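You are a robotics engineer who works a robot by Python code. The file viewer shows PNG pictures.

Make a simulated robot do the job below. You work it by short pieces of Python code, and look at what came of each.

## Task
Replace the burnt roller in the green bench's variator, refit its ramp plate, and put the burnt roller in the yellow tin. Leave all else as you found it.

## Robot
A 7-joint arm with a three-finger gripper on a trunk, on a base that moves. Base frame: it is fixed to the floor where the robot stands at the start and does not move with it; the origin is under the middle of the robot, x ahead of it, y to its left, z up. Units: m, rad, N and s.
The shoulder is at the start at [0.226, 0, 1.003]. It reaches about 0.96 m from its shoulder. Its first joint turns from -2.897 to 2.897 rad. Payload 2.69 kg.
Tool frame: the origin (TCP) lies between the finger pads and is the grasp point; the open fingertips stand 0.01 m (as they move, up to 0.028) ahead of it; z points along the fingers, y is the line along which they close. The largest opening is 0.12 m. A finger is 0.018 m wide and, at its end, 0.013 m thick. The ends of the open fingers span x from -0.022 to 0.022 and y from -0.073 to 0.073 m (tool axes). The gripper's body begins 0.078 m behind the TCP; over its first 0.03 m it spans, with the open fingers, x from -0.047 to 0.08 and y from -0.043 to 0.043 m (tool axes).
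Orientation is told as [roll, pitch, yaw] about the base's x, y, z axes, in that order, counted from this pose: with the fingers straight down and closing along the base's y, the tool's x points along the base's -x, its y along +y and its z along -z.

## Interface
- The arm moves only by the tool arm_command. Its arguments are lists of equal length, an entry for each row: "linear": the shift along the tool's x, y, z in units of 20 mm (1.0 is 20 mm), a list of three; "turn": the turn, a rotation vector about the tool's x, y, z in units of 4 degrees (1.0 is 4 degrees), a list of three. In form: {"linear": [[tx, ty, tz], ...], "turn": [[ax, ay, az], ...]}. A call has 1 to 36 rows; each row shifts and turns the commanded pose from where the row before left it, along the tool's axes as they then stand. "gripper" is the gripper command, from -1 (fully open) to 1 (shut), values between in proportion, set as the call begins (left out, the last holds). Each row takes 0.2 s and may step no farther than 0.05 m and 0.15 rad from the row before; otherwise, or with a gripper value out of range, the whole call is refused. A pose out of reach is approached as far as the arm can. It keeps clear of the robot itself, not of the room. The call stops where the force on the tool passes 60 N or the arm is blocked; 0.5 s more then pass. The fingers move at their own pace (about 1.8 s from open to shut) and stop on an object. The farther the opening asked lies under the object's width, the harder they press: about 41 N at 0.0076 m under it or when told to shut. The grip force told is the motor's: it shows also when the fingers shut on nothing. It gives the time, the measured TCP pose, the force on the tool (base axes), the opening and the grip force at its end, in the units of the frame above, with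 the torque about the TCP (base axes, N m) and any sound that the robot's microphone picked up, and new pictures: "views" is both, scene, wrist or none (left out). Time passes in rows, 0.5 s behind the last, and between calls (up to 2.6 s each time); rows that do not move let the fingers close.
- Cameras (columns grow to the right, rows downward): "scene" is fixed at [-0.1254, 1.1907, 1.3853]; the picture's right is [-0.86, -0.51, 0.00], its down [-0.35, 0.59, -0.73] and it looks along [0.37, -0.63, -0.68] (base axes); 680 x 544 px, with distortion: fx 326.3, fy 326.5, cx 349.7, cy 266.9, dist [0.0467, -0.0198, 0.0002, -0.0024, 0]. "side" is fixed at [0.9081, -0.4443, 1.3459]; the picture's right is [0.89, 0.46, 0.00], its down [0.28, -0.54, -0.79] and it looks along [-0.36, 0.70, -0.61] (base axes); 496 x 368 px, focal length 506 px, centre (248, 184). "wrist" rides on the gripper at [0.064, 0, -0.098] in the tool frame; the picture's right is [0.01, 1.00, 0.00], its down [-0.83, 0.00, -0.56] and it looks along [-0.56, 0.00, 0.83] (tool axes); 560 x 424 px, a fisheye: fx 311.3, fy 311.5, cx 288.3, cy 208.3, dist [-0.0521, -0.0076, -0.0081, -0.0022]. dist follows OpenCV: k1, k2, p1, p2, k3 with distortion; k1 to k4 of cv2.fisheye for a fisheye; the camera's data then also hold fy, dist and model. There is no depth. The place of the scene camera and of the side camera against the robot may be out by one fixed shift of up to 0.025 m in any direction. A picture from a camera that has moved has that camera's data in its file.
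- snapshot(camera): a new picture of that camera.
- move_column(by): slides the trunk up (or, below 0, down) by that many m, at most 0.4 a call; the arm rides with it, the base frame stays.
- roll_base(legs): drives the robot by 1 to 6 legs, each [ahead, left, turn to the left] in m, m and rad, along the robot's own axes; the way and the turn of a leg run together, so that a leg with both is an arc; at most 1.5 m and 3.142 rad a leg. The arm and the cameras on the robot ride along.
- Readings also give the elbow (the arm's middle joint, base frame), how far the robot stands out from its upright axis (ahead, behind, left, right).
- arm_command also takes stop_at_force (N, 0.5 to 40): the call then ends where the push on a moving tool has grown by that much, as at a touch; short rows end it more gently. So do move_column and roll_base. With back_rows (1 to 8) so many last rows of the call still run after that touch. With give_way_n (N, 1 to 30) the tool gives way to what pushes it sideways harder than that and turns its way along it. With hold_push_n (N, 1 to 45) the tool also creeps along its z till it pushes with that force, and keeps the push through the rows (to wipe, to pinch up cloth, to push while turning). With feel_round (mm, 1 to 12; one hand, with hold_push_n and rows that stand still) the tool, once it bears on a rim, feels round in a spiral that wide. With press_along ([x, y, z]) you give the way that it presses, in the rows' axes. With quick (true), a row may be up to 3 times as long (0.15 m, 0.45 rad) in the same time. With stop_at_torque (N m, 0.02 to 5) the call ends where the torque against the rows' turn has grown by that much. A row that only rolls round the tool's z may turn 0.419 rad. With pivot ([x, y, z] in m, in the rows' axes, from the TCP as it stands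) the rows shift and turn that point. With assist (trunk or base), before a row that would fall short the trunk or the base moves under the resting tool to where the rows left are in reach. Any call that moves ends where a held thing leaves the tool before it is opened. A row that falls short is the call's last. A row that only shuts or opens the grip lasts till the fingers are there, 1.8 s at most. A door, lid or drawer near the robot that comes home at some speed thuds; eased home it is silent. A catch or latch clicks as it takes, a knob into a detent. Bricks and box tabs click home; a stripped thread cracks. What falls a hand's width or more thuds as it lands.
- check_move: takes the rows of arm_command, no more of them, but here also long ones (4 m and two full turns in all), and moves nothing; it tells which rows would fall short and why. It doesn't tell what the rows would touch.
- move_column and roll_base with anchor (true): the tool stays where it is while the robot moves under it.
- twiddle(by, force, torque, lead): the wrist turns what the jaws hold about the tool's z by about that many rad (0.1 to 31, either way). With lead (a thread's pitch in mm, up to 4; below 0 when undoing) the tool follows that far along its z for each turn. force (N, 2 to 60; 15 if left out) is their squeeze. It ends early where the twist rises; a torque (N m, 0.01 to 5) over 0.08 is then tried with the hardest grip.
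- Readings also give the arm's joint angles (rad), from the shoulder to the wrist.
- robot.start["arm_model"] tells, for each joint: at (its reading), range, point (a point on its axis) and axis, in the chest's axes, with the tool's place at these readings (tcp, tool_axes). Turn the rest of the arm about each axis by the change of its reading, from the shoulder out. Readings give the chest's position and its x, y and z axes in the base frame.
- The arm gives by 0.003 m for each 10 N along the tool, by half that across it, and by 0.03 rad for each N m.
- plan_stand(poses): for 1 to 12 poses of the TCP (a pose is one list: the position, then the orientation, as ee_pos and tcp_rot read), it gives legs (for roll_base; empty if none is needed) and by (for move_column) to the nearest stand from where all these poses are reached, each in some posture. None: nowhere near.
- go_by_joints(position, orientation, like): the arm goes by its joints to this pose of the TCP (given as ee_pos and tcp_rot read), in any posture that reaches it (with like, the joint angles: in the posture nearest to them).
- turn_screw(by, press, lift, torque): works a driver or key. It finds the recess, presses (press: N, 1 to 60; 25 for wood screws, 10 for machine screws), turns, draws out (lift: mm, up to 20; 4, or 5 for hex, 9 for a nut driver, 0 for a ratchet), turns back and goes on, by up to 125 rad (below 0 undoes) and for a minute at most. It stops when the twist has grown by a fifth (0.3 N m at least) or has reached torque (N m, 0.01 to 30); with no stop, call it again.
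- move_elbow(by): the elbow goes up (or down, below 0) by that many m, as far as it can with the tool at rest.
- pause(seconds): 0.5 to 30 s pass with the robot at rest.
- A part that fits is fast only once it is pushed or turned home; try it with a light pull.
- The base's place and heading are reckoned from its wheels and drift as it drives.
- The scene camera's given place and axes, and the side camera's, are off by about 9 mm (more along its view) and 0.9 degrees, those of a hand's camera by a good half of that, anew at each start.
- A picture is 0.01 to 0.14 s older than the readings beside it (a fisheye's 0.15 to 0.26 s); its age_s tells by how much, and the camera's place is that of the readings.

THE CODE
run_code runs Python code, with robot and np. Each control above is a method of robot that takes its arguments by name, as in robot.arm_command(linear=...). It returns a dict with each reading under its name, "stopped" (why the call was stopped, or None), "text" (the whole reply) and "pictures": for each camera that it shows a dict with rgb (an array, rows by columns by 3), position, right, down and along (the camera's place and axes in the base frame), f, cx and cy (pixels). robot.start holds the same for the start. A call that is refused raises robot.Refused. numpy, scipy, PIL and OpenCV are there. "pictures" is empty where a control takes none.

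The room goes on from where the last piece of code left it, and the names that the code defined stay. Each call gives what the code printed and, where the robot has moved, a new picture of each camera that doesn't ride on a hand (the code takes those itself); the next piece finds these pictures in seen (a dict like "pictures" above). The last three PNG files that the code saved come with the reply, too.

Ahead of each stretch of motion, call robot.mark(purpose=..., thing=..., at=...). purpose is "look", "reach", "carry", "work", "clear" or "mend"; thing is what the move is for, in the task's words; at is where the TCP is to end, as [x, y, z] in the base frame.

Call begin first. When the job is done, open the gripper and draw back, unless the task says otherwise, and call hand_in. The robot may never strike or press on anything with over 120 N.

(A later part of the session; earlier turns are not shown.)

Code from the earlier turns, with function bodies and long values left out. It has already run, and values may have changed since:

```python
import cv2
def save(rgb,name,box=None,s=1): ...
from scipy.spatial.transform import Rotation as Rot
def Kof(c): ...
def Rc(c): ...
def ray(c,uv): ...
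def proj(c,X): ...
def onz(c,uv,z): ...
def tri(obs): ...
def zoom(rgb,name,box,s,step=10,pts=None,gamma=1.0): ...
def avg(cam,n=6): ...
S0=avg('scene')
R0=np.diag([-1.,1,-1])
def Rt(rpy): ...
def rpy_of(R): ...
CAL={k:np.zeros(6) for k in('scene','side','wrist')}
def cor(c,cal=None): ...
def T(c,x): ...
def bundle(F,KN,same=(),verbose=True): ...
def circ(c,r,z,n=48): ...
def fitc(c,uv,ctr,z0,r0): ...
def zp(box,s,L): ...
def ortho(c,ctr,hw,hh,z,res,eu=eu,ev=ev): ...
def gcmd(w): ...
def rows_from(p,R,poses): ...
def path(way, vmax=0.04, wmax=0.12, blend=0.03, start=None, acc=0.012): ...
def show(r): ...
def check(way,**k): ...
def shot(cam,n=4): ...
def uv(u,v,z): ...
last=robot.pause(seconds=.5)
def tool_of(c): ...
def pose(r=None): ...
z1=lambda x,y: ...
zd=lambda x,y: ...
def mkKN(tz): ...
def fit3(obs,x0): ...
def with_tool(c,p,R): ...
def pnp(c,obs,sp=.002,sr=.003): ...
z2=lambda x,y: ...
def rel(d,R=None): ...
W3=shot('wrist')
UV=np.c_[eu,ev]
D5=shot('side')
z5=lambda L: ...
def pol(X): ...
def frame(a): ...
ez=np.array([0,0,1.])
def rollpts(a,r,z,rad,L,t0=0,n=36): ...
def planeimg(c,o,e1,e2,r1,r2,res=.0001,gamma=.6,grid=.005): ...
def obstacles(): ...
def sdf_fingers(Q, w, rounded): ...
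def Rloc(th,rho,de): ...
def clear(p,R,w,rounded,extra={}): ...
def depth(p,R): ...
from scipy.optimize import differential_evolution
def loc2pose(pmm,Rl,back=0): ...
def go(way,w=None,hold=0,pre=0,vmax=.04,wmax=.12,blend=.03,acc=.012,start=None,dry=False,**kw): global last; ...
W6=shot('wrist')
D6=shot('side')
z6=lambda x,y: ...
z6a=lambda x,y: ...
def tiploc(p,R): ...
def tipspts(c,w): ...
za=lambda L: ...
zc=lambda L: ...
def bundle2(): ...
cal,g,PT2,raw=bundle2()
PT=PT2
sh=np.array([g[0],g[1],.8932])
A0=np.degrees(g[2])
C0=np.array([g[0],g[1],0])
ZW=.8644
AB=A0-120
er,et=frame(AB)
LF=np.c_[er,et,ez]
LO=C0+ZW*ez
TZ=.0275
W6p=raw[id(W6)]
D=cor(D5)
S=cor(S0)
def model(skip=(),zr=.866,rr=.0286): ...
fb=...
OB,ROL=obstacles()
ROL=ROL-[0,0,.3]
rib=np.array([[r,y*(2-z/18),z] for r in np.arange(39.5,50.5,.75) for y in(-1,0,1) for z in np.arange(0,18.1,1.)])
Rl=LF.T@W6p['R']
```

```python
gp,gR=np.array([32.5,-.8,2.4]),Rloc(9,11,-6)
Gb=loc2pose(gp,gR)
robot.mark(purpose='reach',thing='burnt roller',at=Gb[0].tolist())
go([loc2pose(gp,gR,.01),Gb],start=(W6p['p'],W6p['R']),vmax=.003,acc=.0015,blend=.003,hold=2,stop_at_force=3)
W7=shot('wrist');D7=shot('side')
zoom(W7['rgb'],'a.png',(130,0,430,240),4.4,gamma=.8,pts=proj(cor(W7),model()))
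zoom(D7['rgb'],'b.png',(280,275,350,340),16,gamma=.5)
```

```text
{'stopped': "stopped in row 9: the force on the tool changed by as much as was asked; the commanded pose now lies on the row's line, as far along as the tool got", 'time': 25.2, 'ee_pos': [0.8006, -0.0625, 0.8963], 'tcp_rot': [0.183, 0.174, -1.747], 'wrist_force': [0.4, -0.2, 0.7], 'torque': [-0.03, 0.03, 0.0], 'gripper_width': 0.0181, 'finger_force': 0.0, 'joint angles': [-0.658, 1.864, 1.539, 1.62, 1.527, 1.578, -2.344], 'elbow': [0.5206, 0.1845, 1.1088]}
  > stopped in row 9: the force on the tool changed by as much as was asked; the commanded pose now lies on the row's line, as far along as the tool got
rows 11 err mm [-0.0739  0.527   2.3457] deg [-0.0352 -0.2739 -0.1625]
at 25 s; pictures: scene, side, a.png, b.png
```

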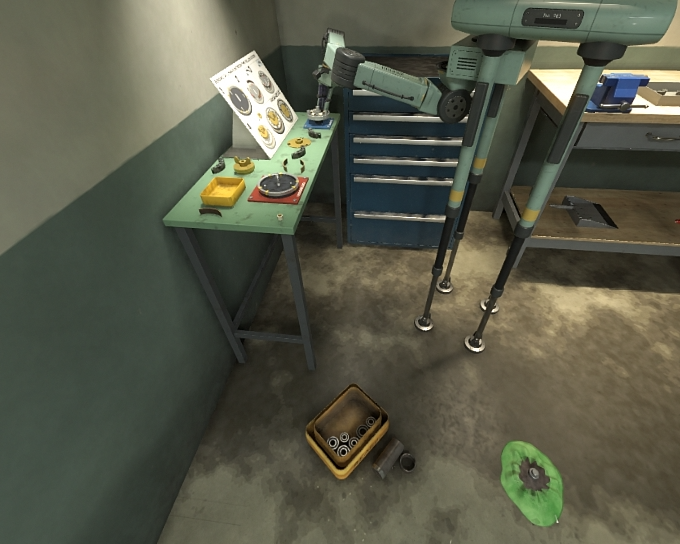

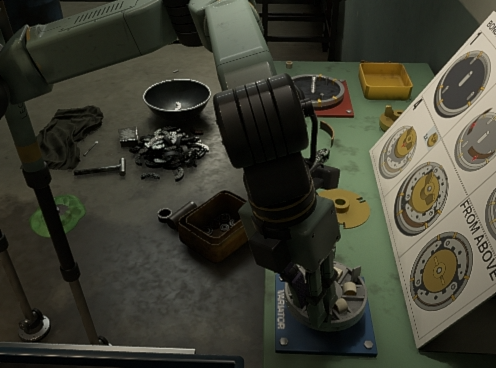

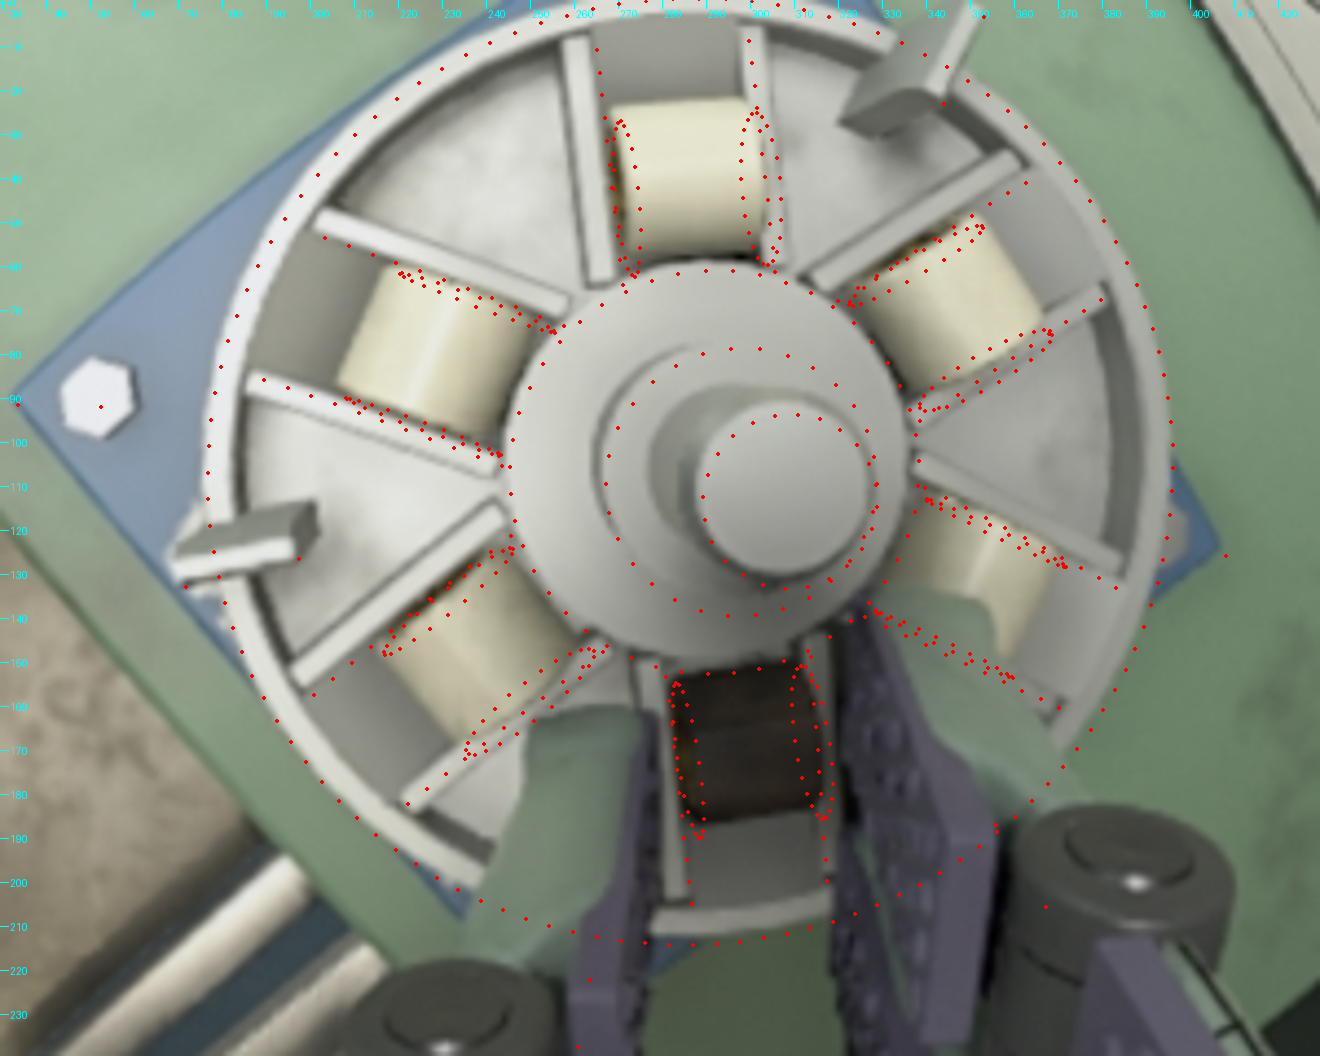

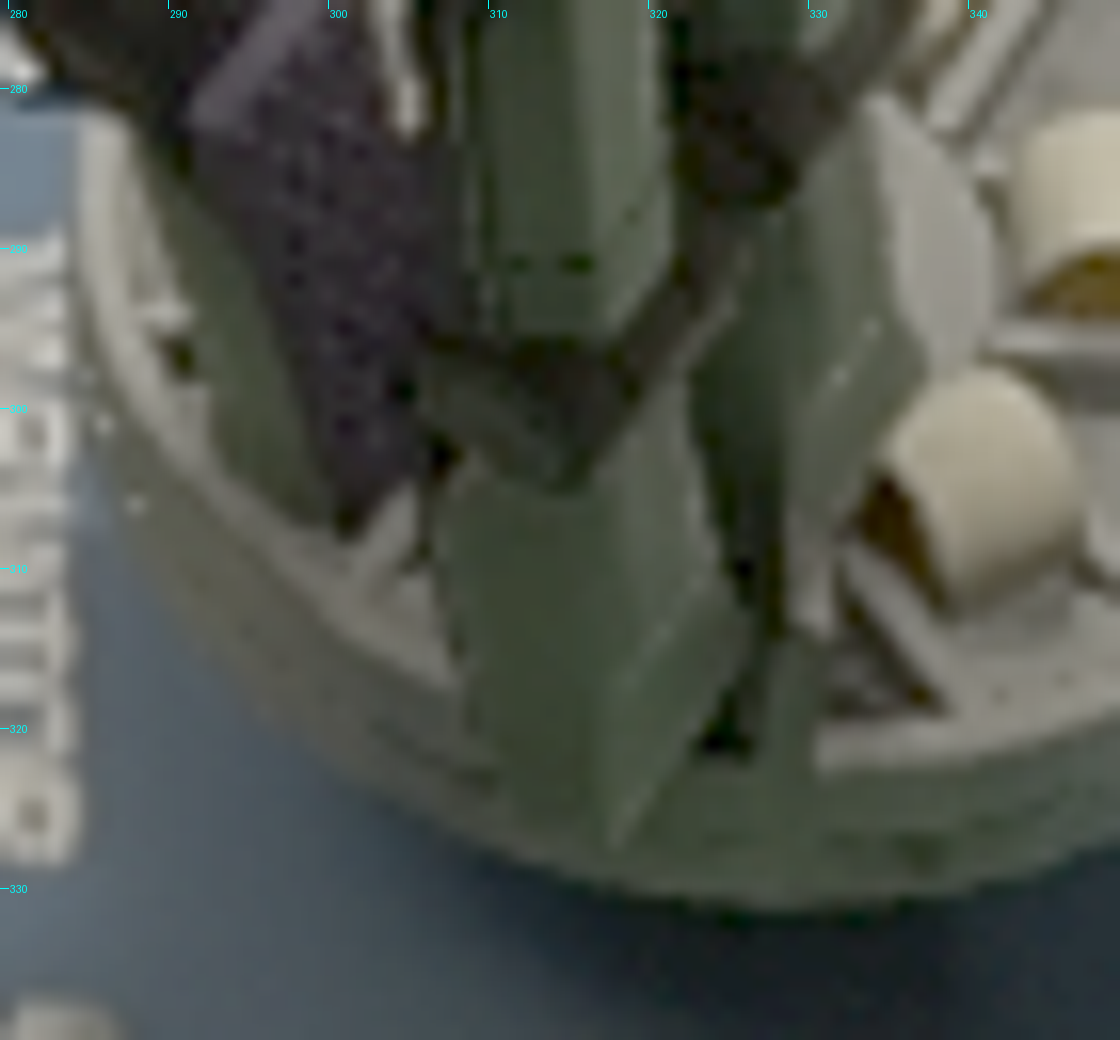

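```python
def Lp(r,t,z=0): return LO+LF@np.array([r,t,z])/1000
z7=lambda x,y:tuple(zp((130,0),4.4,(x,y)))
W7p=pnp(W7,[('bluebolt_FL',z7(98,397)),('shaft',z7(783,487)),('ribAi',z7(293,548)),('ribBi',z7(937,88)),('bluecorner_BR',z7(1221,545)),('bluecorner_FL',z7(12,395)),(LO,z7(712,468))][:-1],sp=.0012,sr=.0025)
tp=tiploc(W7p['p'],W7p['R']);Rl=LF.T@W7p['R']; print(tp,Rot.from_matrix(Rl@R0.T).as_euler('zyx',degrees=True))
for rd in(False,True): print(clear(tp,Rl,18.1,rd,{'self':ROL}),np.round(depth(tp,Rl),1))
zoom(W7['rgb'],'a.png',(130,0,430,240),4.4,gamma=.8,pts=proj(cor(W7p),model()))
```

```text
pnp shift mm [ 0.2865 -1.3152  0.159 ] deg [-0.0819 -0.024  -0.0567] res [-0.4  0.1  0.2 -0.1 -0.3 -0.5 -0.1  0.5  0.4  0.3  0.3  0.2]
[33.3234 -0.3497  4.9265] [-6.2004  8.8724 11.3394]
{'shaft': 8.26, 'collar': 3.92, 'rim': 0.39, 'wall': 1.77, 'nb+': 2.16, 'nb-': 2.3, 'rib': 0.23, 'rib2': 27.62, 'self': 1.92} [2.2 4.6]
{'shaft': 8.26, 'collar': 3.92, 'rim': 0.92, 'wall': 1.31, 'nb+': 2.19, 'nb-': 2.41, 'rib': 1.13, 'rib2': 27.76, 'self': 1.92} [2.2 4.6]
at 25 s; pictures: a.png
```

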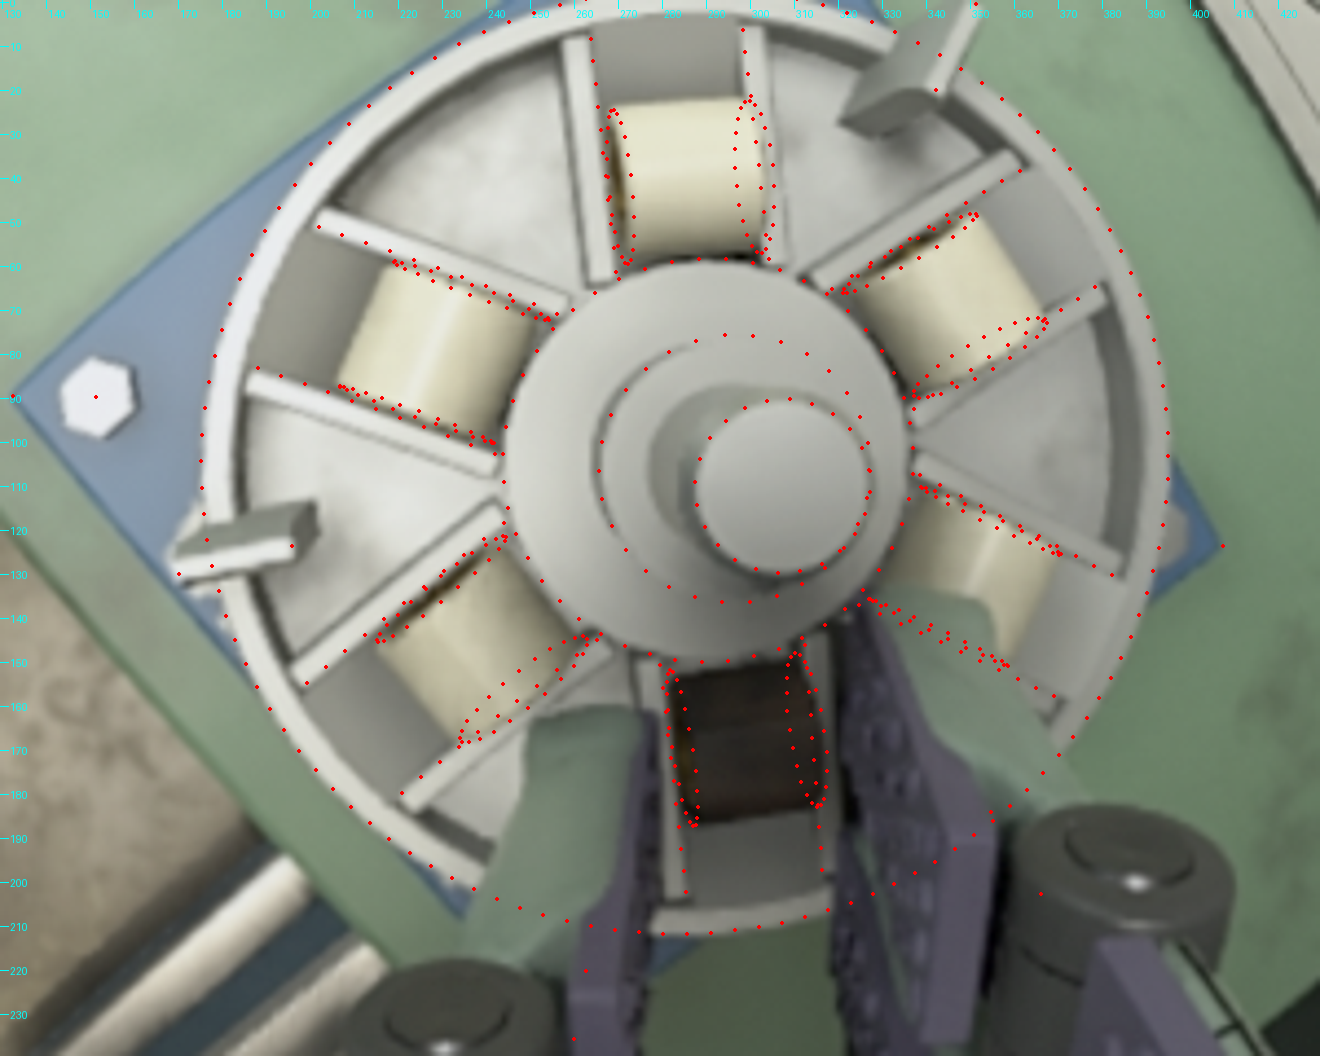

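```python
for a in ((9,11,-6),(9,11,-7.5),(8,11,-7.5),(9,10,-7.5),(9,10,-9)):
  for p_ in ([32,-.8,2.6],[31.5,-1,2.6],[32,-1.2,2.6]):
    o=[clear(np.array(p_),Rloc(*a),18.1,rd,{'self':ROL}) for rd in(False,True)]
    print(a,p_,{k:(o[0][k],o[1][k]) for k in('rim','wall','nb+','nb-','rib','self')},np.round(depth(np.array(p_),Rloc(*a)),1))
```

```text
(9, 11, -6) [32, -0.8, 2.6] {'rim': (0.27, -0.04), 'wall': (-0.0, 0.29), 'nb+': (-0.32, 0.18), 'nb-': (1.08, 1.19), 'rib': (-0.06, 1.02), 'self': (1.01, 1.01)} [4.6 6.8]
(9, 11, -6) [31.5, -1, 2.6] {'rim': (0.23, -0.21), 'wall': (-0.25, 0.47), 'nb+': (-0.36, 0.25), 'nb-': (0.54, 0.67), 'rib': (-0.01, 0.95), 'self': (0.81, 0.81)} [4.5 6.7]
(9, 11, -6) [32, -1.2, 2.6] {'rim': (0.35, -0.15), 'wall': (-0.13, 0.65), 'nb+': (-0.24, 0.41), 'nb-': (0.88, 1.02), 'rib': (0.13, 1.38), 'self': (0.61, 0.61)} [4.5 6.7]
(9, 11, -7.5) [32, -0.8, 2.6] {'rim': (0.27, -0.23), 'wall': (0.03, 0.36), 'nb+': (-0.32, 0.03), 'nb-': (0.76, 0.87), 'rib': (0.29, 1.42), 'self': (1.11, 1.11)} [4.6 6.8]
(9, 11, -7.5) [31.5, -1, 2.6] {'rim': (0.07, -0.27), 'wall': (-0.11, 0.53), 'nb+': (-0.36, 0.08), 'nb-': (0.22, 0.35), 'rib': (0.11, 1.35), 'self': (0.9, 0.9)} [4.5 6.7]
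(9, 11, -7.5) [32, -1.2, 2.6] {'rim': (0.17, -0.15), 'wall': (-0.13, 0.71), 'nb+': (-0.24, 0.24), 'nb-': (0.55, 0.71), 'rib': (0.6, 1.75), 'self': (0.72, 0.72)} [4.5 6.7]
(8, 11, -7.5) [32, -0.8, 2.6] {'rim': (0.51, 0.08), 'wall': (-0.12, 0.38), 'nb+': (-0.54, -0.2), 'nb-': (0.62, 0.74), 'rib': (0.29, 1.43), 'self': (1.1, 1.1)} [4.6 6.7]
(8, 11, -7.5) [31.5, -1, 2.6] {'rim': (0.38, 0.05), 'wall': (-0.15, 0.52), 'nb+': (-0.57, -0.13), 'nb-': (0.08, 0.27), 'rib': (0.1, 1.36), 'self': (0.91, 0.91)} [4.6 6.6]
(8, 11, -7.5) [32, -1.2, 2.6] {'rim': (0.48, 0.14), 'wall': (-0.25, 0.59), 'nb+': (-0.46, 0.02), 'nb-': (0.44, 0.58), 'rib': (0.59, 1.77), 'self': (0.71, 0.71)} [4.5 6.7]
(9, 10, -7.5) [32, -0.8, 2.6] {'rim': (0.15, -0.35), 'wall': (0.23, 0.48), 'nb+': (-0.71, -0.32), 'nb-': (0.79, 0.93), 'rib': (0.25, 1.33), 'self': (1.2, 1.2)} [4.7 6.7]
(9, 10, -7.5) [31.5, -1, 2.6] {'rim': (0.01, -0.4), 'wall': (0.12, 0.65), 'nb+': (-0.75, -0.26), 'nb-': (0.29, 0.46), 'rib': (0.14, 1.23), 'self': (0.92, 0.92)} [4.7 6.6]
(9, 10, -7.5) [32, -1.2, 2.6] {'rim': (0.05, -0.28), 'wall': (0.23, 0.82), 'nb+': (-0.64, -0.1), 'nb-': (0.64, 0.72), 'rib': (0.53, 1.64), 'self': (0.81, 0.81)} [4.6 6.7]
(9, 10, -9) [32, -0.8, 2.6] {'rim': (-0.02, -0.35), 'wall': (0.33, 0.54), 'nb+': (-0.71, -0.46), 'nb-': (0.48, 0.63), 'rib': (0.46, 1.14), 'self': (1.25, 1.25)} [4.7 6.6]
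(9, 10, -9) [31.5, -1, 2.6] {'rim': (-0.06, -0.44), 'wall': (0.12, 0.71), 'nb+': (-0.75, -0.41), 'nb-': (0.05, 0.23), 'rib': (0.51, 1.63), 'self': (0.86, 0.86)} [4.7 6.4]
(9, 10, -9) [32, -1.2, 2.6] {'rim': (0.05, -0.45), 'wall': (0.23, 0.87), 'nb+': (-0.64, -0.27), 'nb-': (0.37, 0.42), 'rib': (0.77, 1.4), 'self': (0.86, 0.86)} [4.6 6.5]
at 25 s; pictures: none, as the robot has not moved
```

```python
gp,gR=np.array([32.2,-1.,2.5]),Rloc(8.4,11.1,-6.5)
Gb=loc2pose(gp,gR)
robot.mark(purpose='reach',thing='burnt roller',at=Gb[0].tolist())
go([loc2pose(gp+[0,0,2],gR),Gb],start=(W7p['p'],W7p['R']),vmax=.0015,acc=.003,blend=0,hold=3)
W8=shot('wrist');D8=shot('side')
def track(c,ref,X,half=9,sp=.0012,sr=.0025,thr=.75):
    # find known points in c by warping patches of a solved wrist picture, then solve the hand's pose
    obs=[];cur=c
    for it in range(2):
        obs=[];A=cor(cur);B=cor(ref)
        for x in X:
            x=PT[x] if isinstance(x,str) else x
            u=proj(A,x); gx,gy=np.meshgrid(np.arange(-half,half+1),np.arange(-half,half+1))
            q=proj(B,onz(A,np.c_[gx.ravel()+u[0],gy.ravel()+u[1]],x[2])).reshape(*gx.shape,2).astype(np.float32)
            t=cv2.remap(ref['rgb'],q[...,0],q[...,1],cv2.INTER_CUBIC,borderMode=cv2.BORDER_REPLICATE); m=8; n=2*(half+m)+1
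            if not(3<u[0]<556 and 3<u[1]<420): continue
            s=cv2.matchTemplate(cv2.getRectSubPix(c['rgb'],(n,n),(float(u[0]),float(u[1]))),t,cv2.TM_CCOEFF_NORMED)
            s2=cv2.resize(s,None,fx=10,fy=10,interpolation=cv2.INTER_CUBIC); _,mx,_,l=cv2.minMaxLoc(s2)
            if mx>thr: obs.append((x,u+(np.array(l)+.5)/10-.5-m))
        cur=pnp(c,obs,sp,sr)
    return cur
XF=['bluebolt_FL','ribAi','ribBi','bluecorner_BR','bluecorner_FL',Lp(-20,8.6),Lp(-20,-8.6),Lp(0,-21),Lp(0,21),Lp(-45,-8.6),Lp(15,-43),Lp(-15,43),Lp(-30,-35)]
W8p=track(W8,W7p,XF)
def status(c,w):
    tp=tiploc(c['p'],c['R']);Rl=LF.T@c['R']; print('tip',tp,Rot.from_matrix(Rl@R0.T).as_euler('zyx',degrees=True))
    for rd in(False,True): print(clear(tp,Rl,w,rd,{'self':ROL}),np.round(depth(tp,Rl),1))
status(W8p,18.1)
zoom(W8['rgb'],'a.png',(130,0,430,240),4.4,gamma=.8,pts=proj(cor(W8p),model()))
zoom(D8['rgb'],'b.png',(280,275,350,340),16,gamma=.5)
```

```text
{'stopped': None, 'time': 26.5, 'ee_pos': [0.8001, -0.063, 0.8965], 'tcp_rot': [0.18, 0.163, -1.748], 'wrist_force': [0.0, 0.7, 4.0], 'torque': [-0.03, -0.03, 0.01], 'gripper_width': 0.0181, 'finger_force': 0.0, 'joint angles': [-0.661, 1.861, 1.536, 1.618, 1.522, 1.578, -2.34], 'elbow': [0.5224, 0.1828, 1.1081]}
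  > mean force: [0.63, 0.14, 3.86]
rows 6 err mm [-0.8752  0.175   2.8538] deg [-0.0029  0.0489  0.4896]
pnp shift mm [ 0.7886 -0.7229 -0.4398] deg [-0.0074 -0.052  -0.0694] res [ 0.1 -0.2 -0.1  0.  -0.2 -0.   0.   0.1  0.1 -0.1  0.2  0.1  0.1  0.1 -0.   0.1 -0.1  0.1  0.  -0.1  0.  -0.1  0.   0.  -0.1  0. ]
pnp shift mm [ 0.7396 -0.7223 -0.4118] deg [ 0.011  -0.0584 -0.0837] res [ 0.2 -0.2  0.1  0.1 -0.1  0.2 -0.   0.1  0.1 -0.2  0.2 -0.   0.1  0.1 -0.2  0.1 -0.   0.  -0.1 -0.1 -0.1 -0.2  0.2  0.  -0.2  0.2]
tip [32.717  -1.1047  4.9434] [-6.099   8.4866 11.0498]
{'shaft': 7.29, 'collar': 2.94, 'rim': 0.48, 'wall': 2.14, 'nb+': 2.03, 'nb-': 1.37, 'rib': 0.51, 'rib2': 26.67, 'self': 1.17} [2.1 4.4]
{'shaft': 7.29, 'collar': 2.94, 'rim': 1.1, 'wall': 1.84, 'nb+': 2.3, 'nb-': 1.49, 'rib': 1.83, 'rib2': 26.81, 'self': 1.17} [2.1 4.4]
at 27 s; pictures: scene, side, a.png, b.png
```

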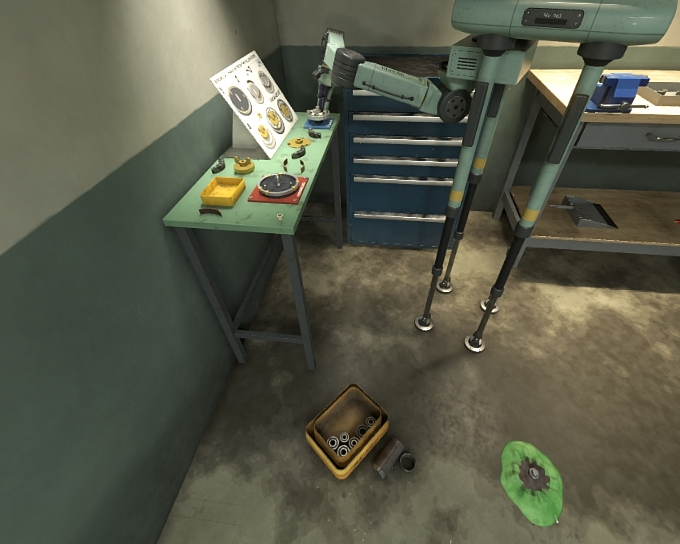

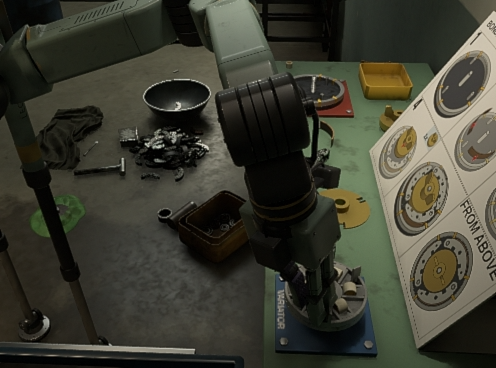

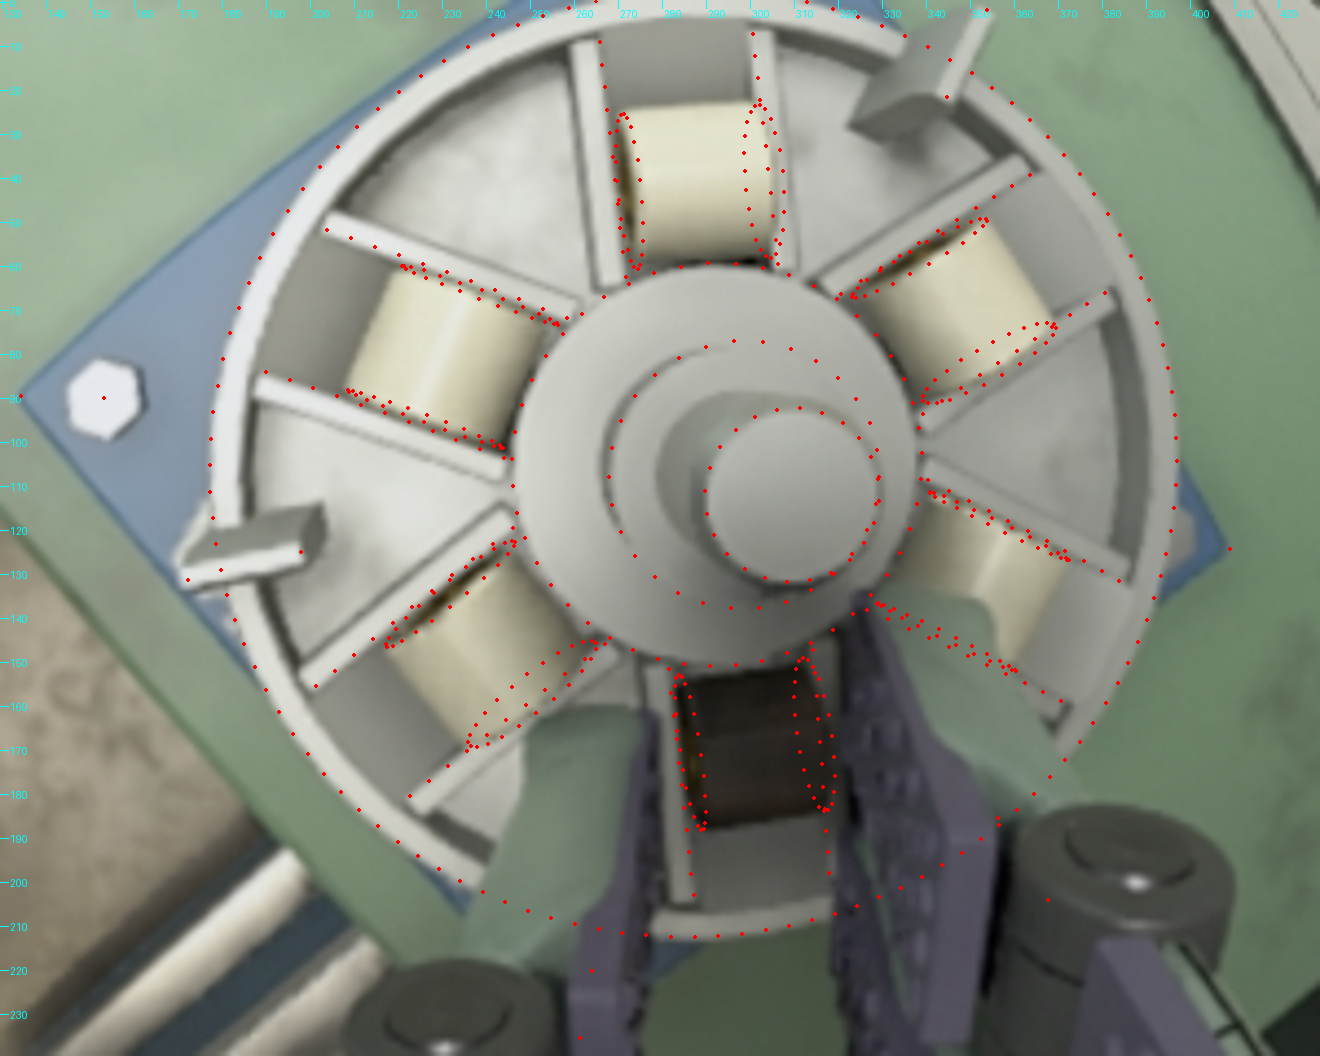

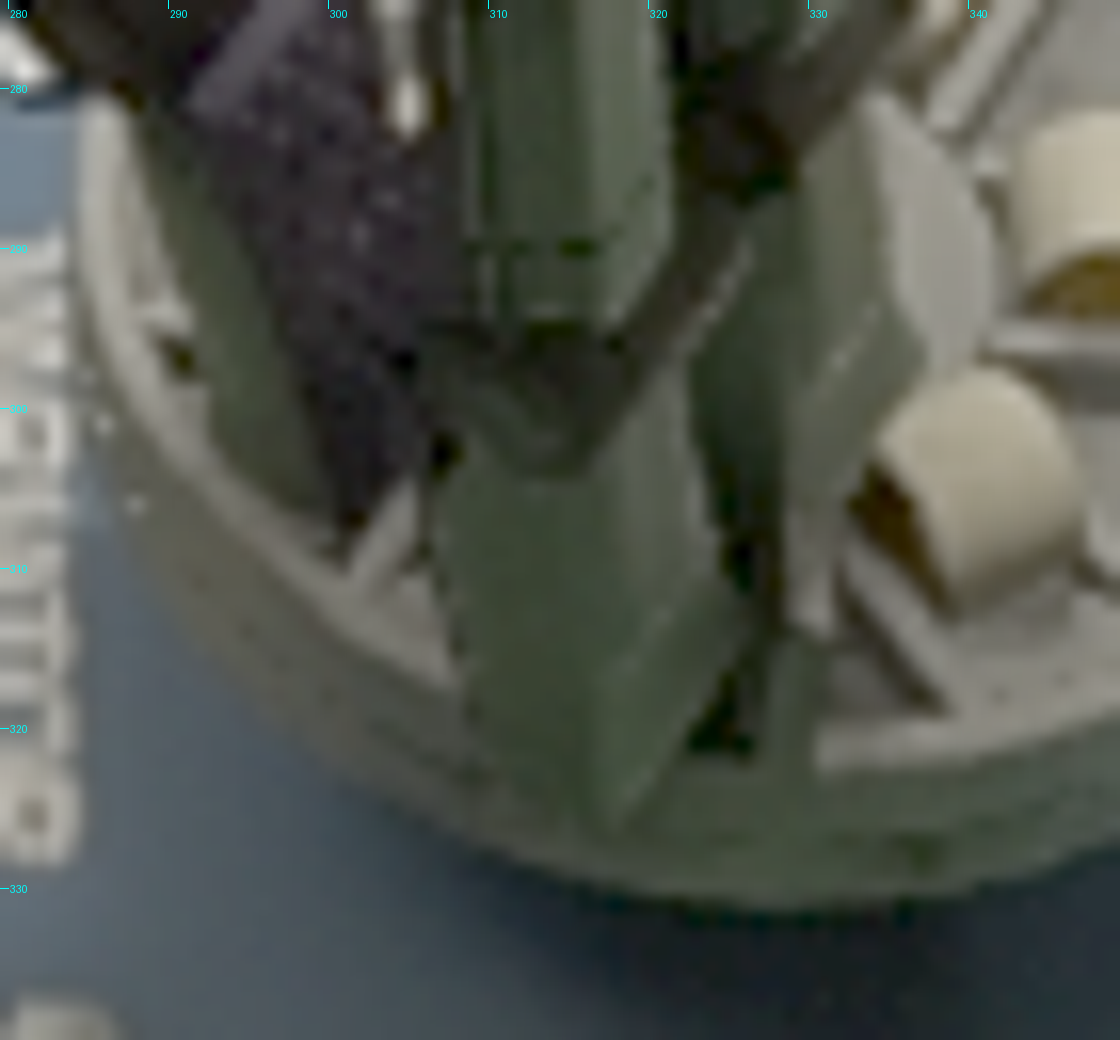

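```python
Fs=[];Ts=[]
for i in range(6):
    r=robot.pause(seconds=.5); Fs.append(r.get('mean force',r['wrist_force'])); Ts.append(r['torque'])
print(r.keys()); print(np.array(Fs),np.array(Ts))
Fm=np.mean(Fs,0);Tm=np.mean(Ts+[last['torque']],0)
d0=np.cross(Fm,Tm)/(Fm@Fm); X=W8p['p']+d0; X=X+Fm*(.866-X[2])/Fm[2]; print(LF.T@(X-LO)*1000,LF.T@Fm)
```

```text
dict_keys(['stopped', 'text', 'time', 'ee_pos', 'tcp_rot', 'wrist_force', 'mean force', 'torque', 'gripper_width', 'finger_force', 'joint angles', 'elbow', 'trunk travel left (down, up)', 'robot x, y, heading', 'stands out', 'chest position', 'chest axes', 'pictures'])
[[-0.1   0.13  3.96]
 [ 0.59 -0.02  3.95]
 [ 0.19 -0.18  3.72]
 [ 0.29  0.13  3.85]
 [ 0.04 -0.15  3.72]
 [ 0.5  -0.09  3.28]] [[-0.11 -0.09  0.  ]
 [-0.04 -0.05 -0.02]
 [-0.04 -0.05  0.01]
 [-0.05 -0.04 -0.01]
 [-0.06 -0.03  0.01]
 [ 0.   -0.02  0.01]]
[48.0479  4.6729  1.6   ] [0.0046 0.2534 3.7467]
at 30 s; pictures: scene, side
```

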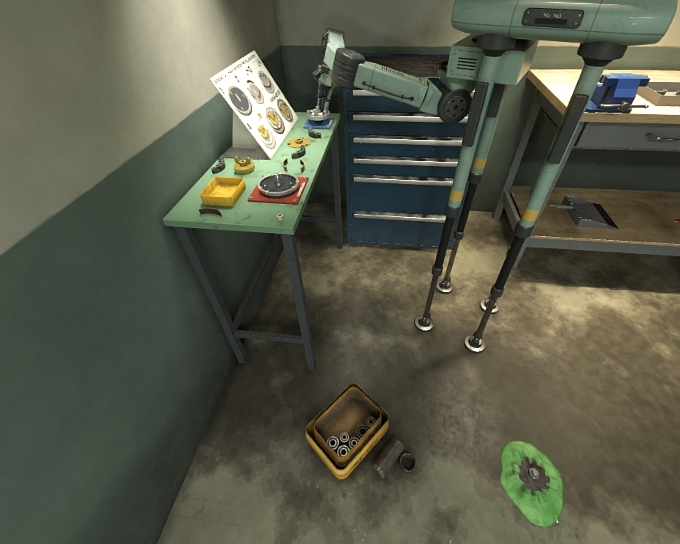

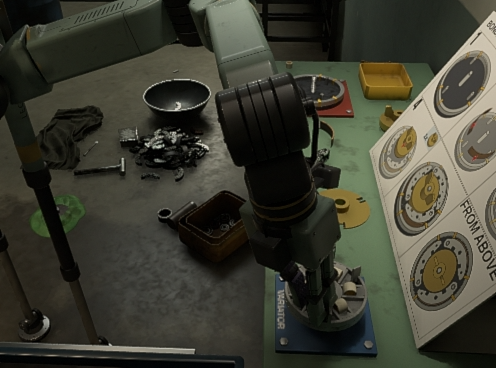

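```python
D8=shot('side',16);W8=shot('wrist',8);S8=shot('scene',16);W8p=track(W8,W7p,XF);status(W8p,18.1)
def fingerpts(c,w,th=.013):
    return np.array([T(c,[x,s*(w/2+a),TZ-z]) for x,s in((.009,-1),(-.009,-1),(.022,1),(.004,1),(-.004,1),(-.022,1)) for a,z in((0,0),(th/2,0),(th,0),(0,.005),(th,.005),(0,.01),(0,.02),(0,.03),(0,.046))])
br=np.clip(D8['rgb'].astype(float)*3.0,0,255).astype(np.uint8)
zoom(br,'a.png',(284,274,346,336),18,gamma=.7,pts=proj(D,np.vstack([fingerpts(W8p,.0181),circ(sh,.05,.8654,120)])))
zoom(br,'b.png',(284,274,346,336),18,gamma=.7)
zoom(S8['rgb'],'c.png',(300,90,340,125),28,gamma=.7,pts=proj(S,np.vstack([fingerpts(W8p,.0181),circ(sh,.05,.8654,60)])))
```

```text
pnp shift mm [ 0.7805 -0.7466 -0.4942] deg [-0.0111 -0.06   -0.0669] res [ 0.2 -0.1 -0.1  0.2 -0.2 -0.1 -0.   0.2  0.2 -0.1  0.1  0.   0.1  0.  -0.   0.  -0.1  0.1  0.  -0.  -0.  -0.2  0.1  0.1 -0.1  0.1]
pnp shift mm [ 0.734  -0.7468 -0.4641] deg [ 0.0089 -0.0614 -0.0821] res [ 0.2 -0.2  0.1  0.1 -0.1  0.2 -0.   0.1  0.1 -0.2  0.2 -0.   0.1  0.1 -0.2  0.1 -0.   0.  -0.1 -0.1 -0.1 -0.3  0.2  0.  -0.2  0.2]
tip [32.7268 -1.1104  4.9855] [-6.0921  8.4922 11.0481]
{'shaft': 7.29, 'collar': 2.94, 'rim': 0.48, 'wall': 2.18, 'nb+': 2.07, 'nb-': 1.38, 'rib': 0.53, 'rib2': 26.68, 'self': 1.18} [2.1 4.4]
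{'shaft': 7.29, 'collar': 2.94, 'rim': 1.12, 'wall': 1.87, 'nb+': 2.34, 'nb-': 1.5, 'rib': 1.84, 'rib2': 26.82, 'self': 1.18} [2.1 4.4]
at 30 s; pictures: a.png, b.png, c.png
```

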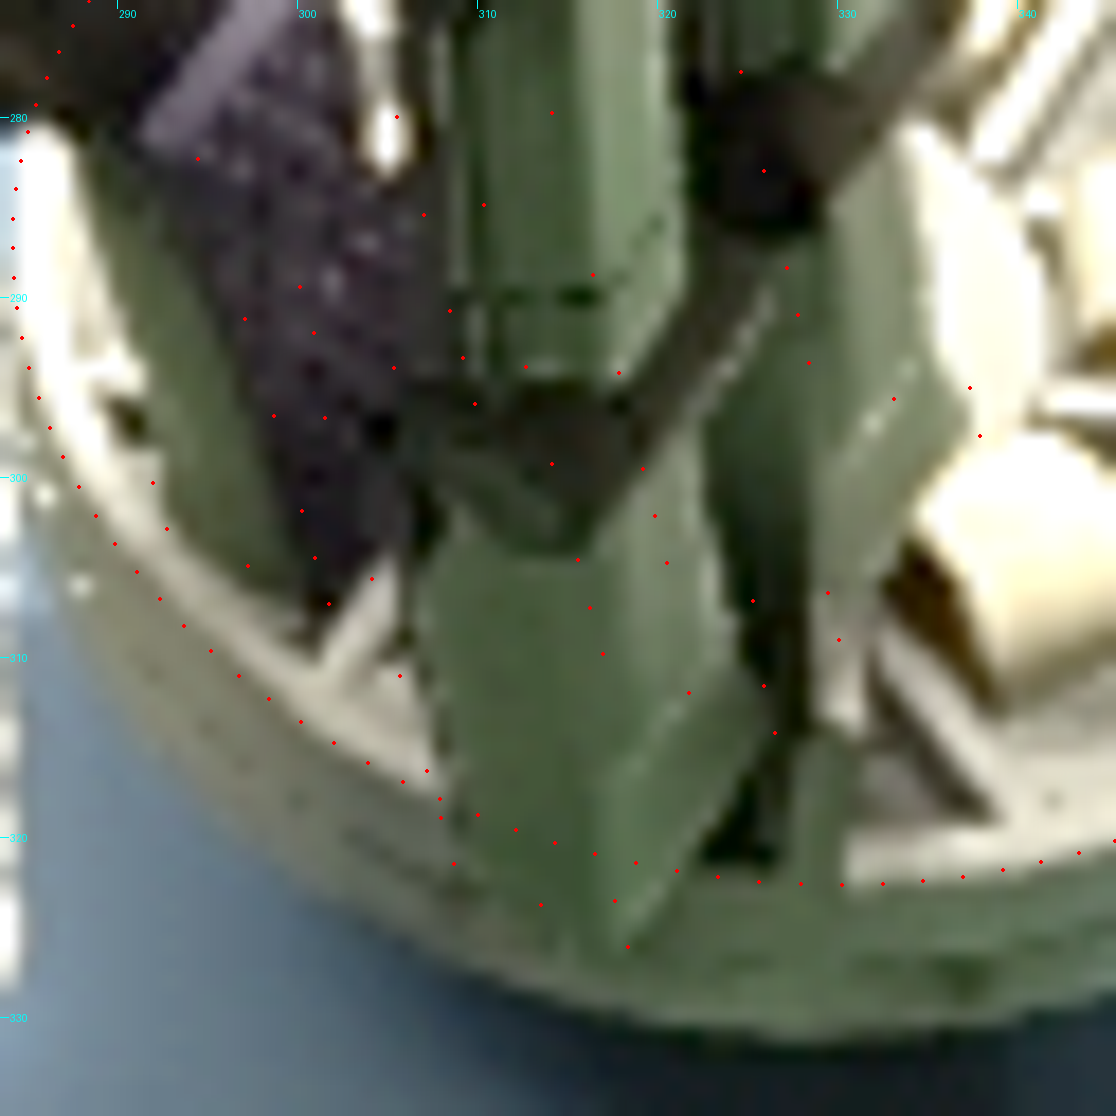

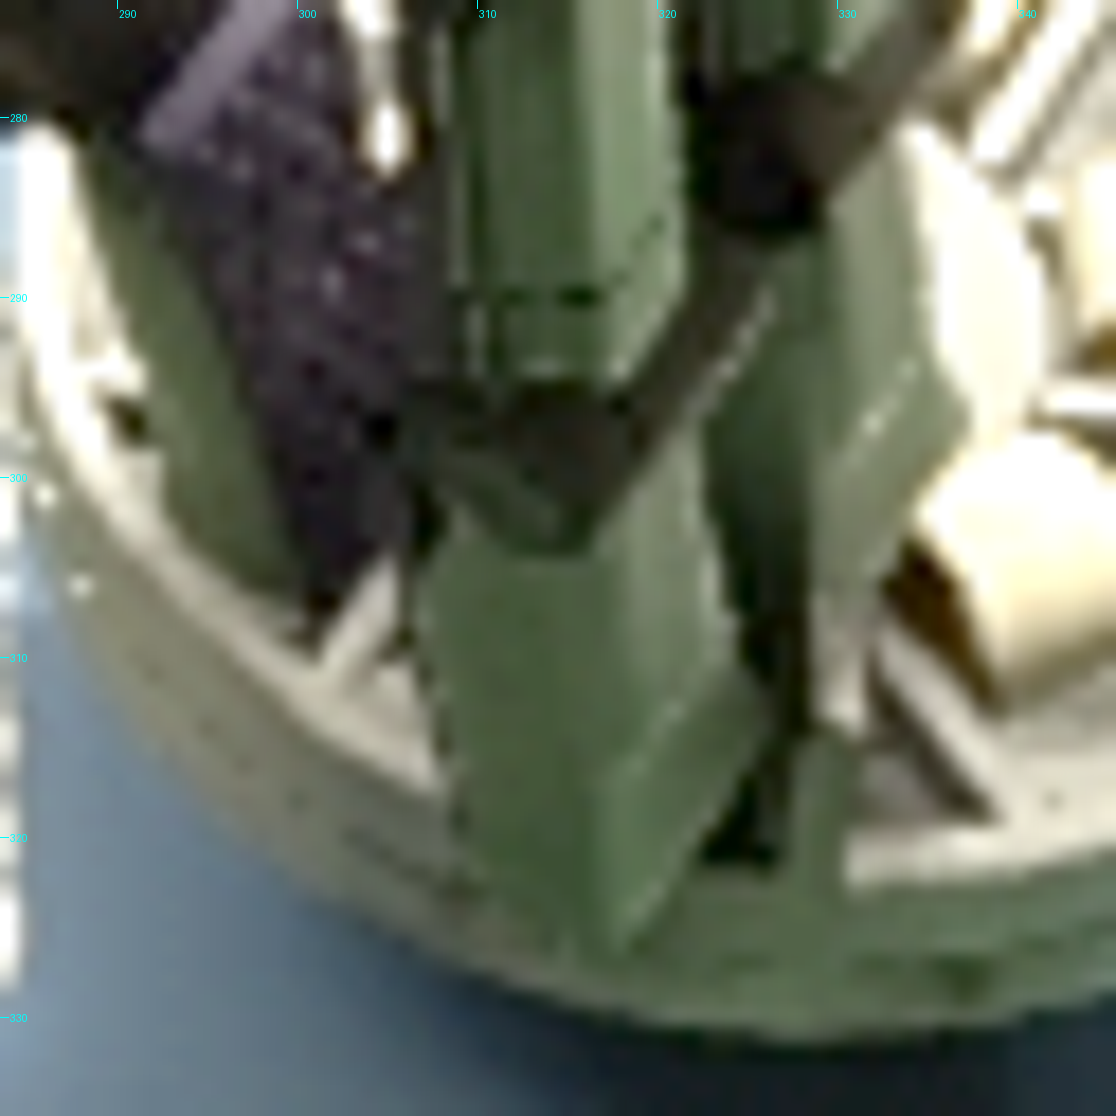

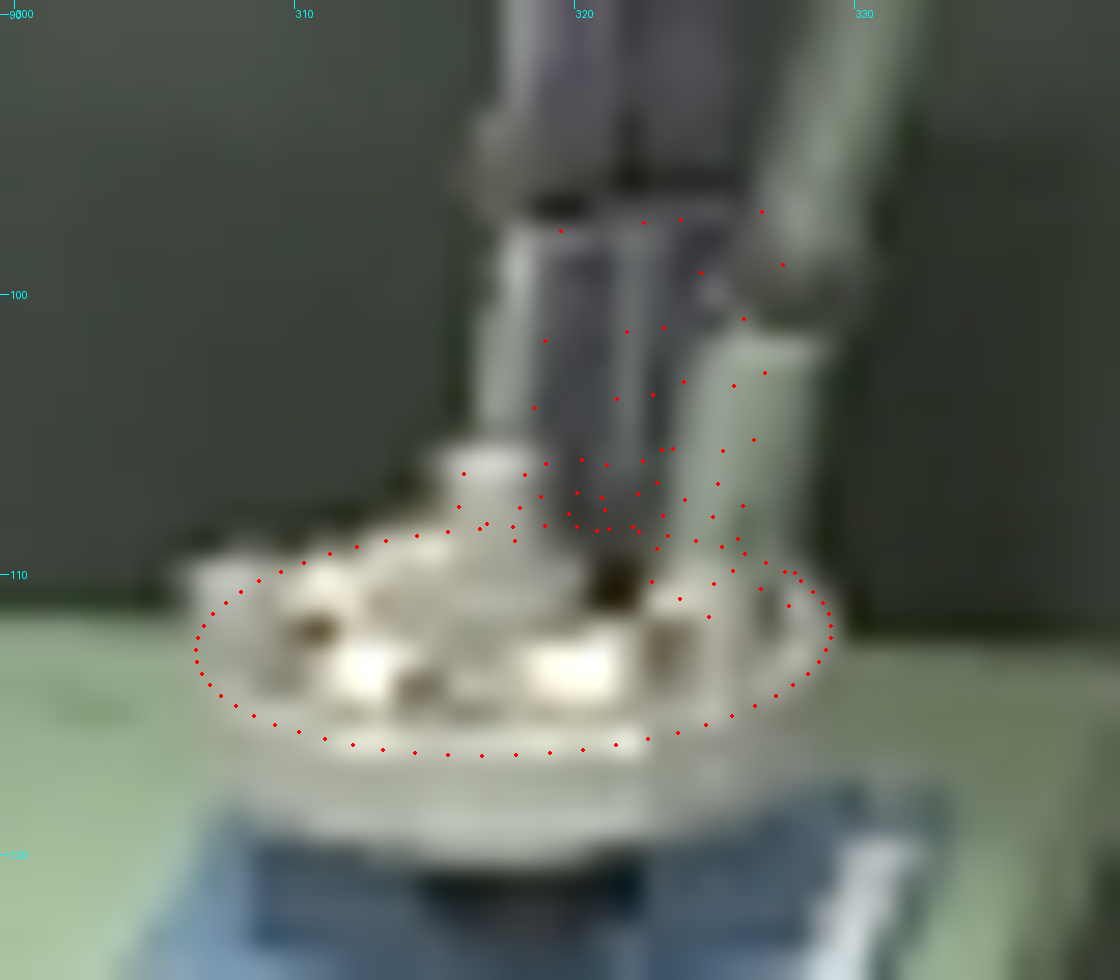

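```python
def grip(w,n=3):
    global last
    last=robot.arm_command(linear=[[0,0,0]]*n,turn=[[0,0,0]]*n,gripper=gcmd(w)); show(last)
grip(.0085,4)
W9=shot('wrist');D9=shot('side')
W9p=track(W9,W7p,XF);status(W9p,13)
zoom(W9['rgb'],'a.png',(240,120,360,230),10,gamma=.5)
```

```text
{'stopped': None, 'time': 30.9, 'ee_pos': [0.8005, -0.063, 0.8967], 'tcp_rot': [0.179, 0.164, -1.754], 'wrist_force': [3.5, -1.3, 4.3], 'torque': [0.01, -0.11, 0.0], 'gripper_width': 0.0138, 'finger_force': 18.8, 'joint angles': [-0.661, 1.861, 1.536, 1.616, 1.52, 1.578, -2.332], 'elbow': [0.5224, 0.1828, 1.1081]}
  > mean force: [2.78, -0.69, 4.02]
pnp shift mm [0.0467 0.3977 0.0626] deg [ 0.0417  0.0275 -0.089 ] res [-0.  -0.1 -0.1  0.1 -0.1  0.2 -0.2  0.  -0.1 -0.1  0.1  0.   0.1  0.  -0.  -0.   0.1  0.1  0.  -0.1 -0.1 -0.1  0.1  0.1  0.1 -0.2]
pnp shift mm [0.0384 0.3937 0.022 ] deg [ 0.055   0.0197 -0.0588] res [-0.  -0.2 -0.   0.2 -0.1  0.3 -0.2  0.  -0.1 -0.2  0.  -0.1  0.   0.   0.1  0.   0.1  0.1  0.2 -0.2 -0.  -0.2  0.  -0.1 -0.2  0.1]
tip [32.7019 -0.7311  5.1785] [-6.4479  8.3454 11.085 ]
{'shaft': 5.98, 'collar': 1.63, 'rim': 1.89, 'wall': 2.24, 'nb+': 2.24, 'nb-': 2.95, 'rib': 2.25, 'rib2': 28.57, 'self': -0.81} [2.  4.3]
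{'shaft': 5.98, 'collar': 1.63, 'rim': 2.18, 'wall': 1.76, 'nb+': 3.17, 'nb-': 3.05, 'rib': 3.26, 'rib2': 28.72, 'self': -0.81} [2.  4.3]
at 31 s; pictures: scene, side, a.png
```

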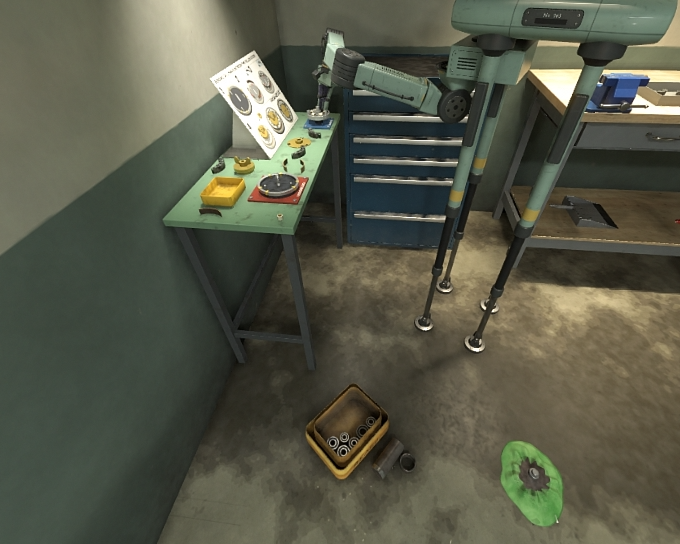

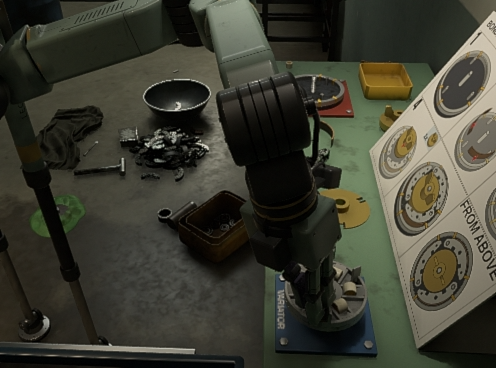

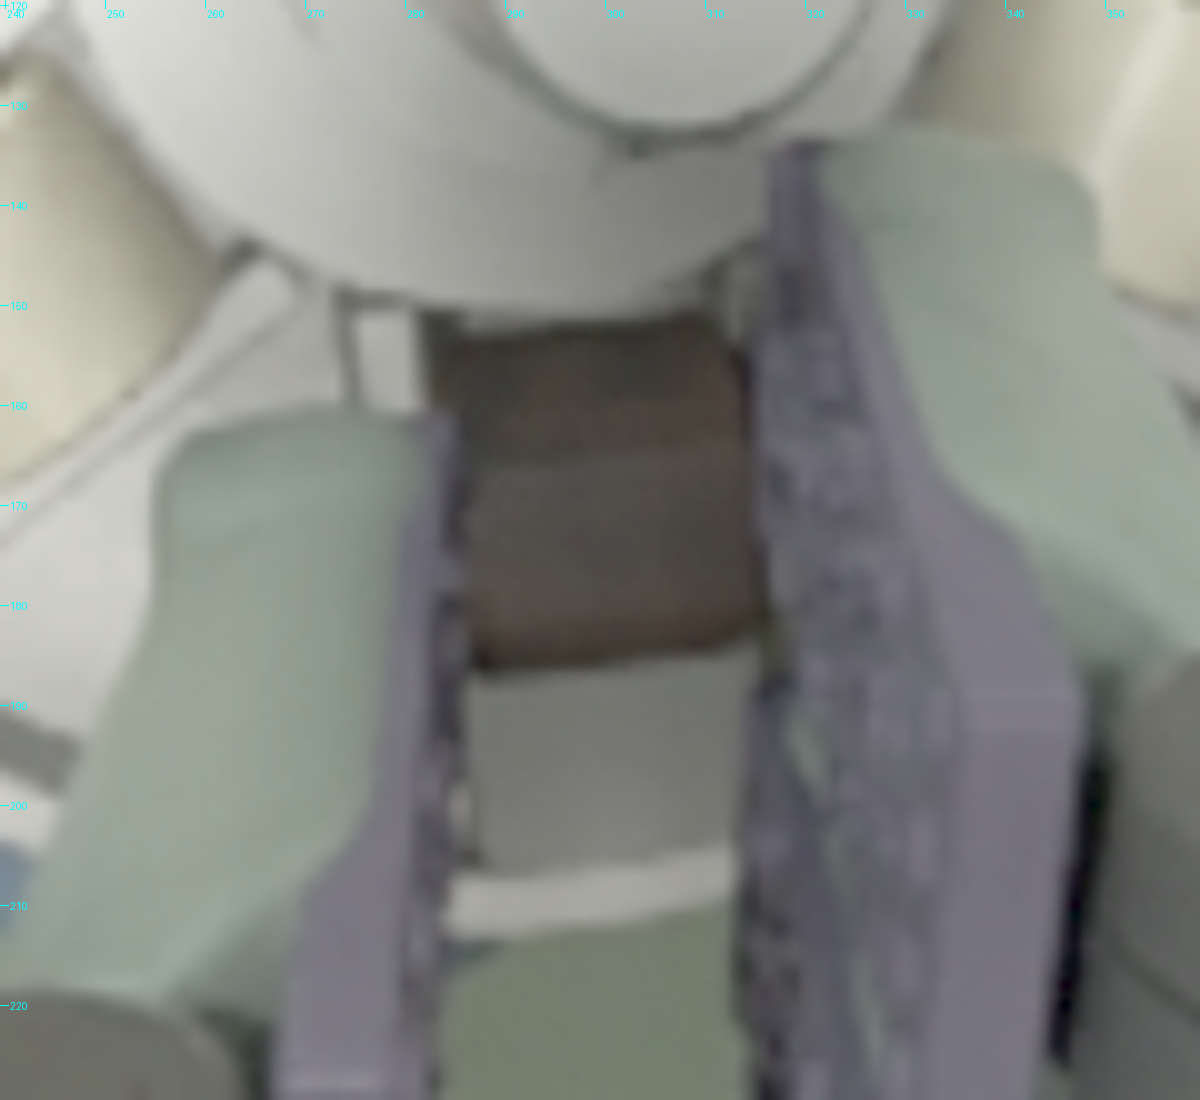

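```python
tin=np.mean([PT[k] for k in('tin_FR','tin_BR','tin_FL','tin_BL')],0); print(tin,tin@UV)
robot.mark(purpose='carry',thing='burnt roller',at=(pose()[0]+[0,0,.014]).tolist())
go([rel([0,0,.014])],vmax=.005,acc=.003,hold=2)
W10=shot('wrist');D10=shot('side')
zoom(W10['rgb'],'a.png',(240,120,360,230),10,gamma=.5)
zoom(D10['rgb'],'b.png',(280,270,350,335),16,gamma=.5)
```

```text
[0.7113 0.6212 0.8529] [0.9039 0.2734]
{'stopped': None, 'time': 32.4, 'ee_pos': [0.7979, -0.0631, 0.9079], 'tcp_rot': [0.173, 0.163, -1.755], 'wrist_force': [-0.2, 0.0, -0.2], 'torque': [-0.01, 0.01, 0.01], 'gripper_width': 0.0136, 'finger_force': 18.8, 'joint angles': [-0.66, 1.874, 1.522, 1.606, 1.501, 1.595, -2.323], 'elbow': [0.5183, 0.1799, 1.1146]}
  > mean force: [-0.23, 0.0, -0.93]
rows 7 err mm [-0.5571  1.1931 -3.2566] deg [ 0.1074  0.4489 -0.0341]
at 32 s; pictures: scene, side, a.png, b.png
```

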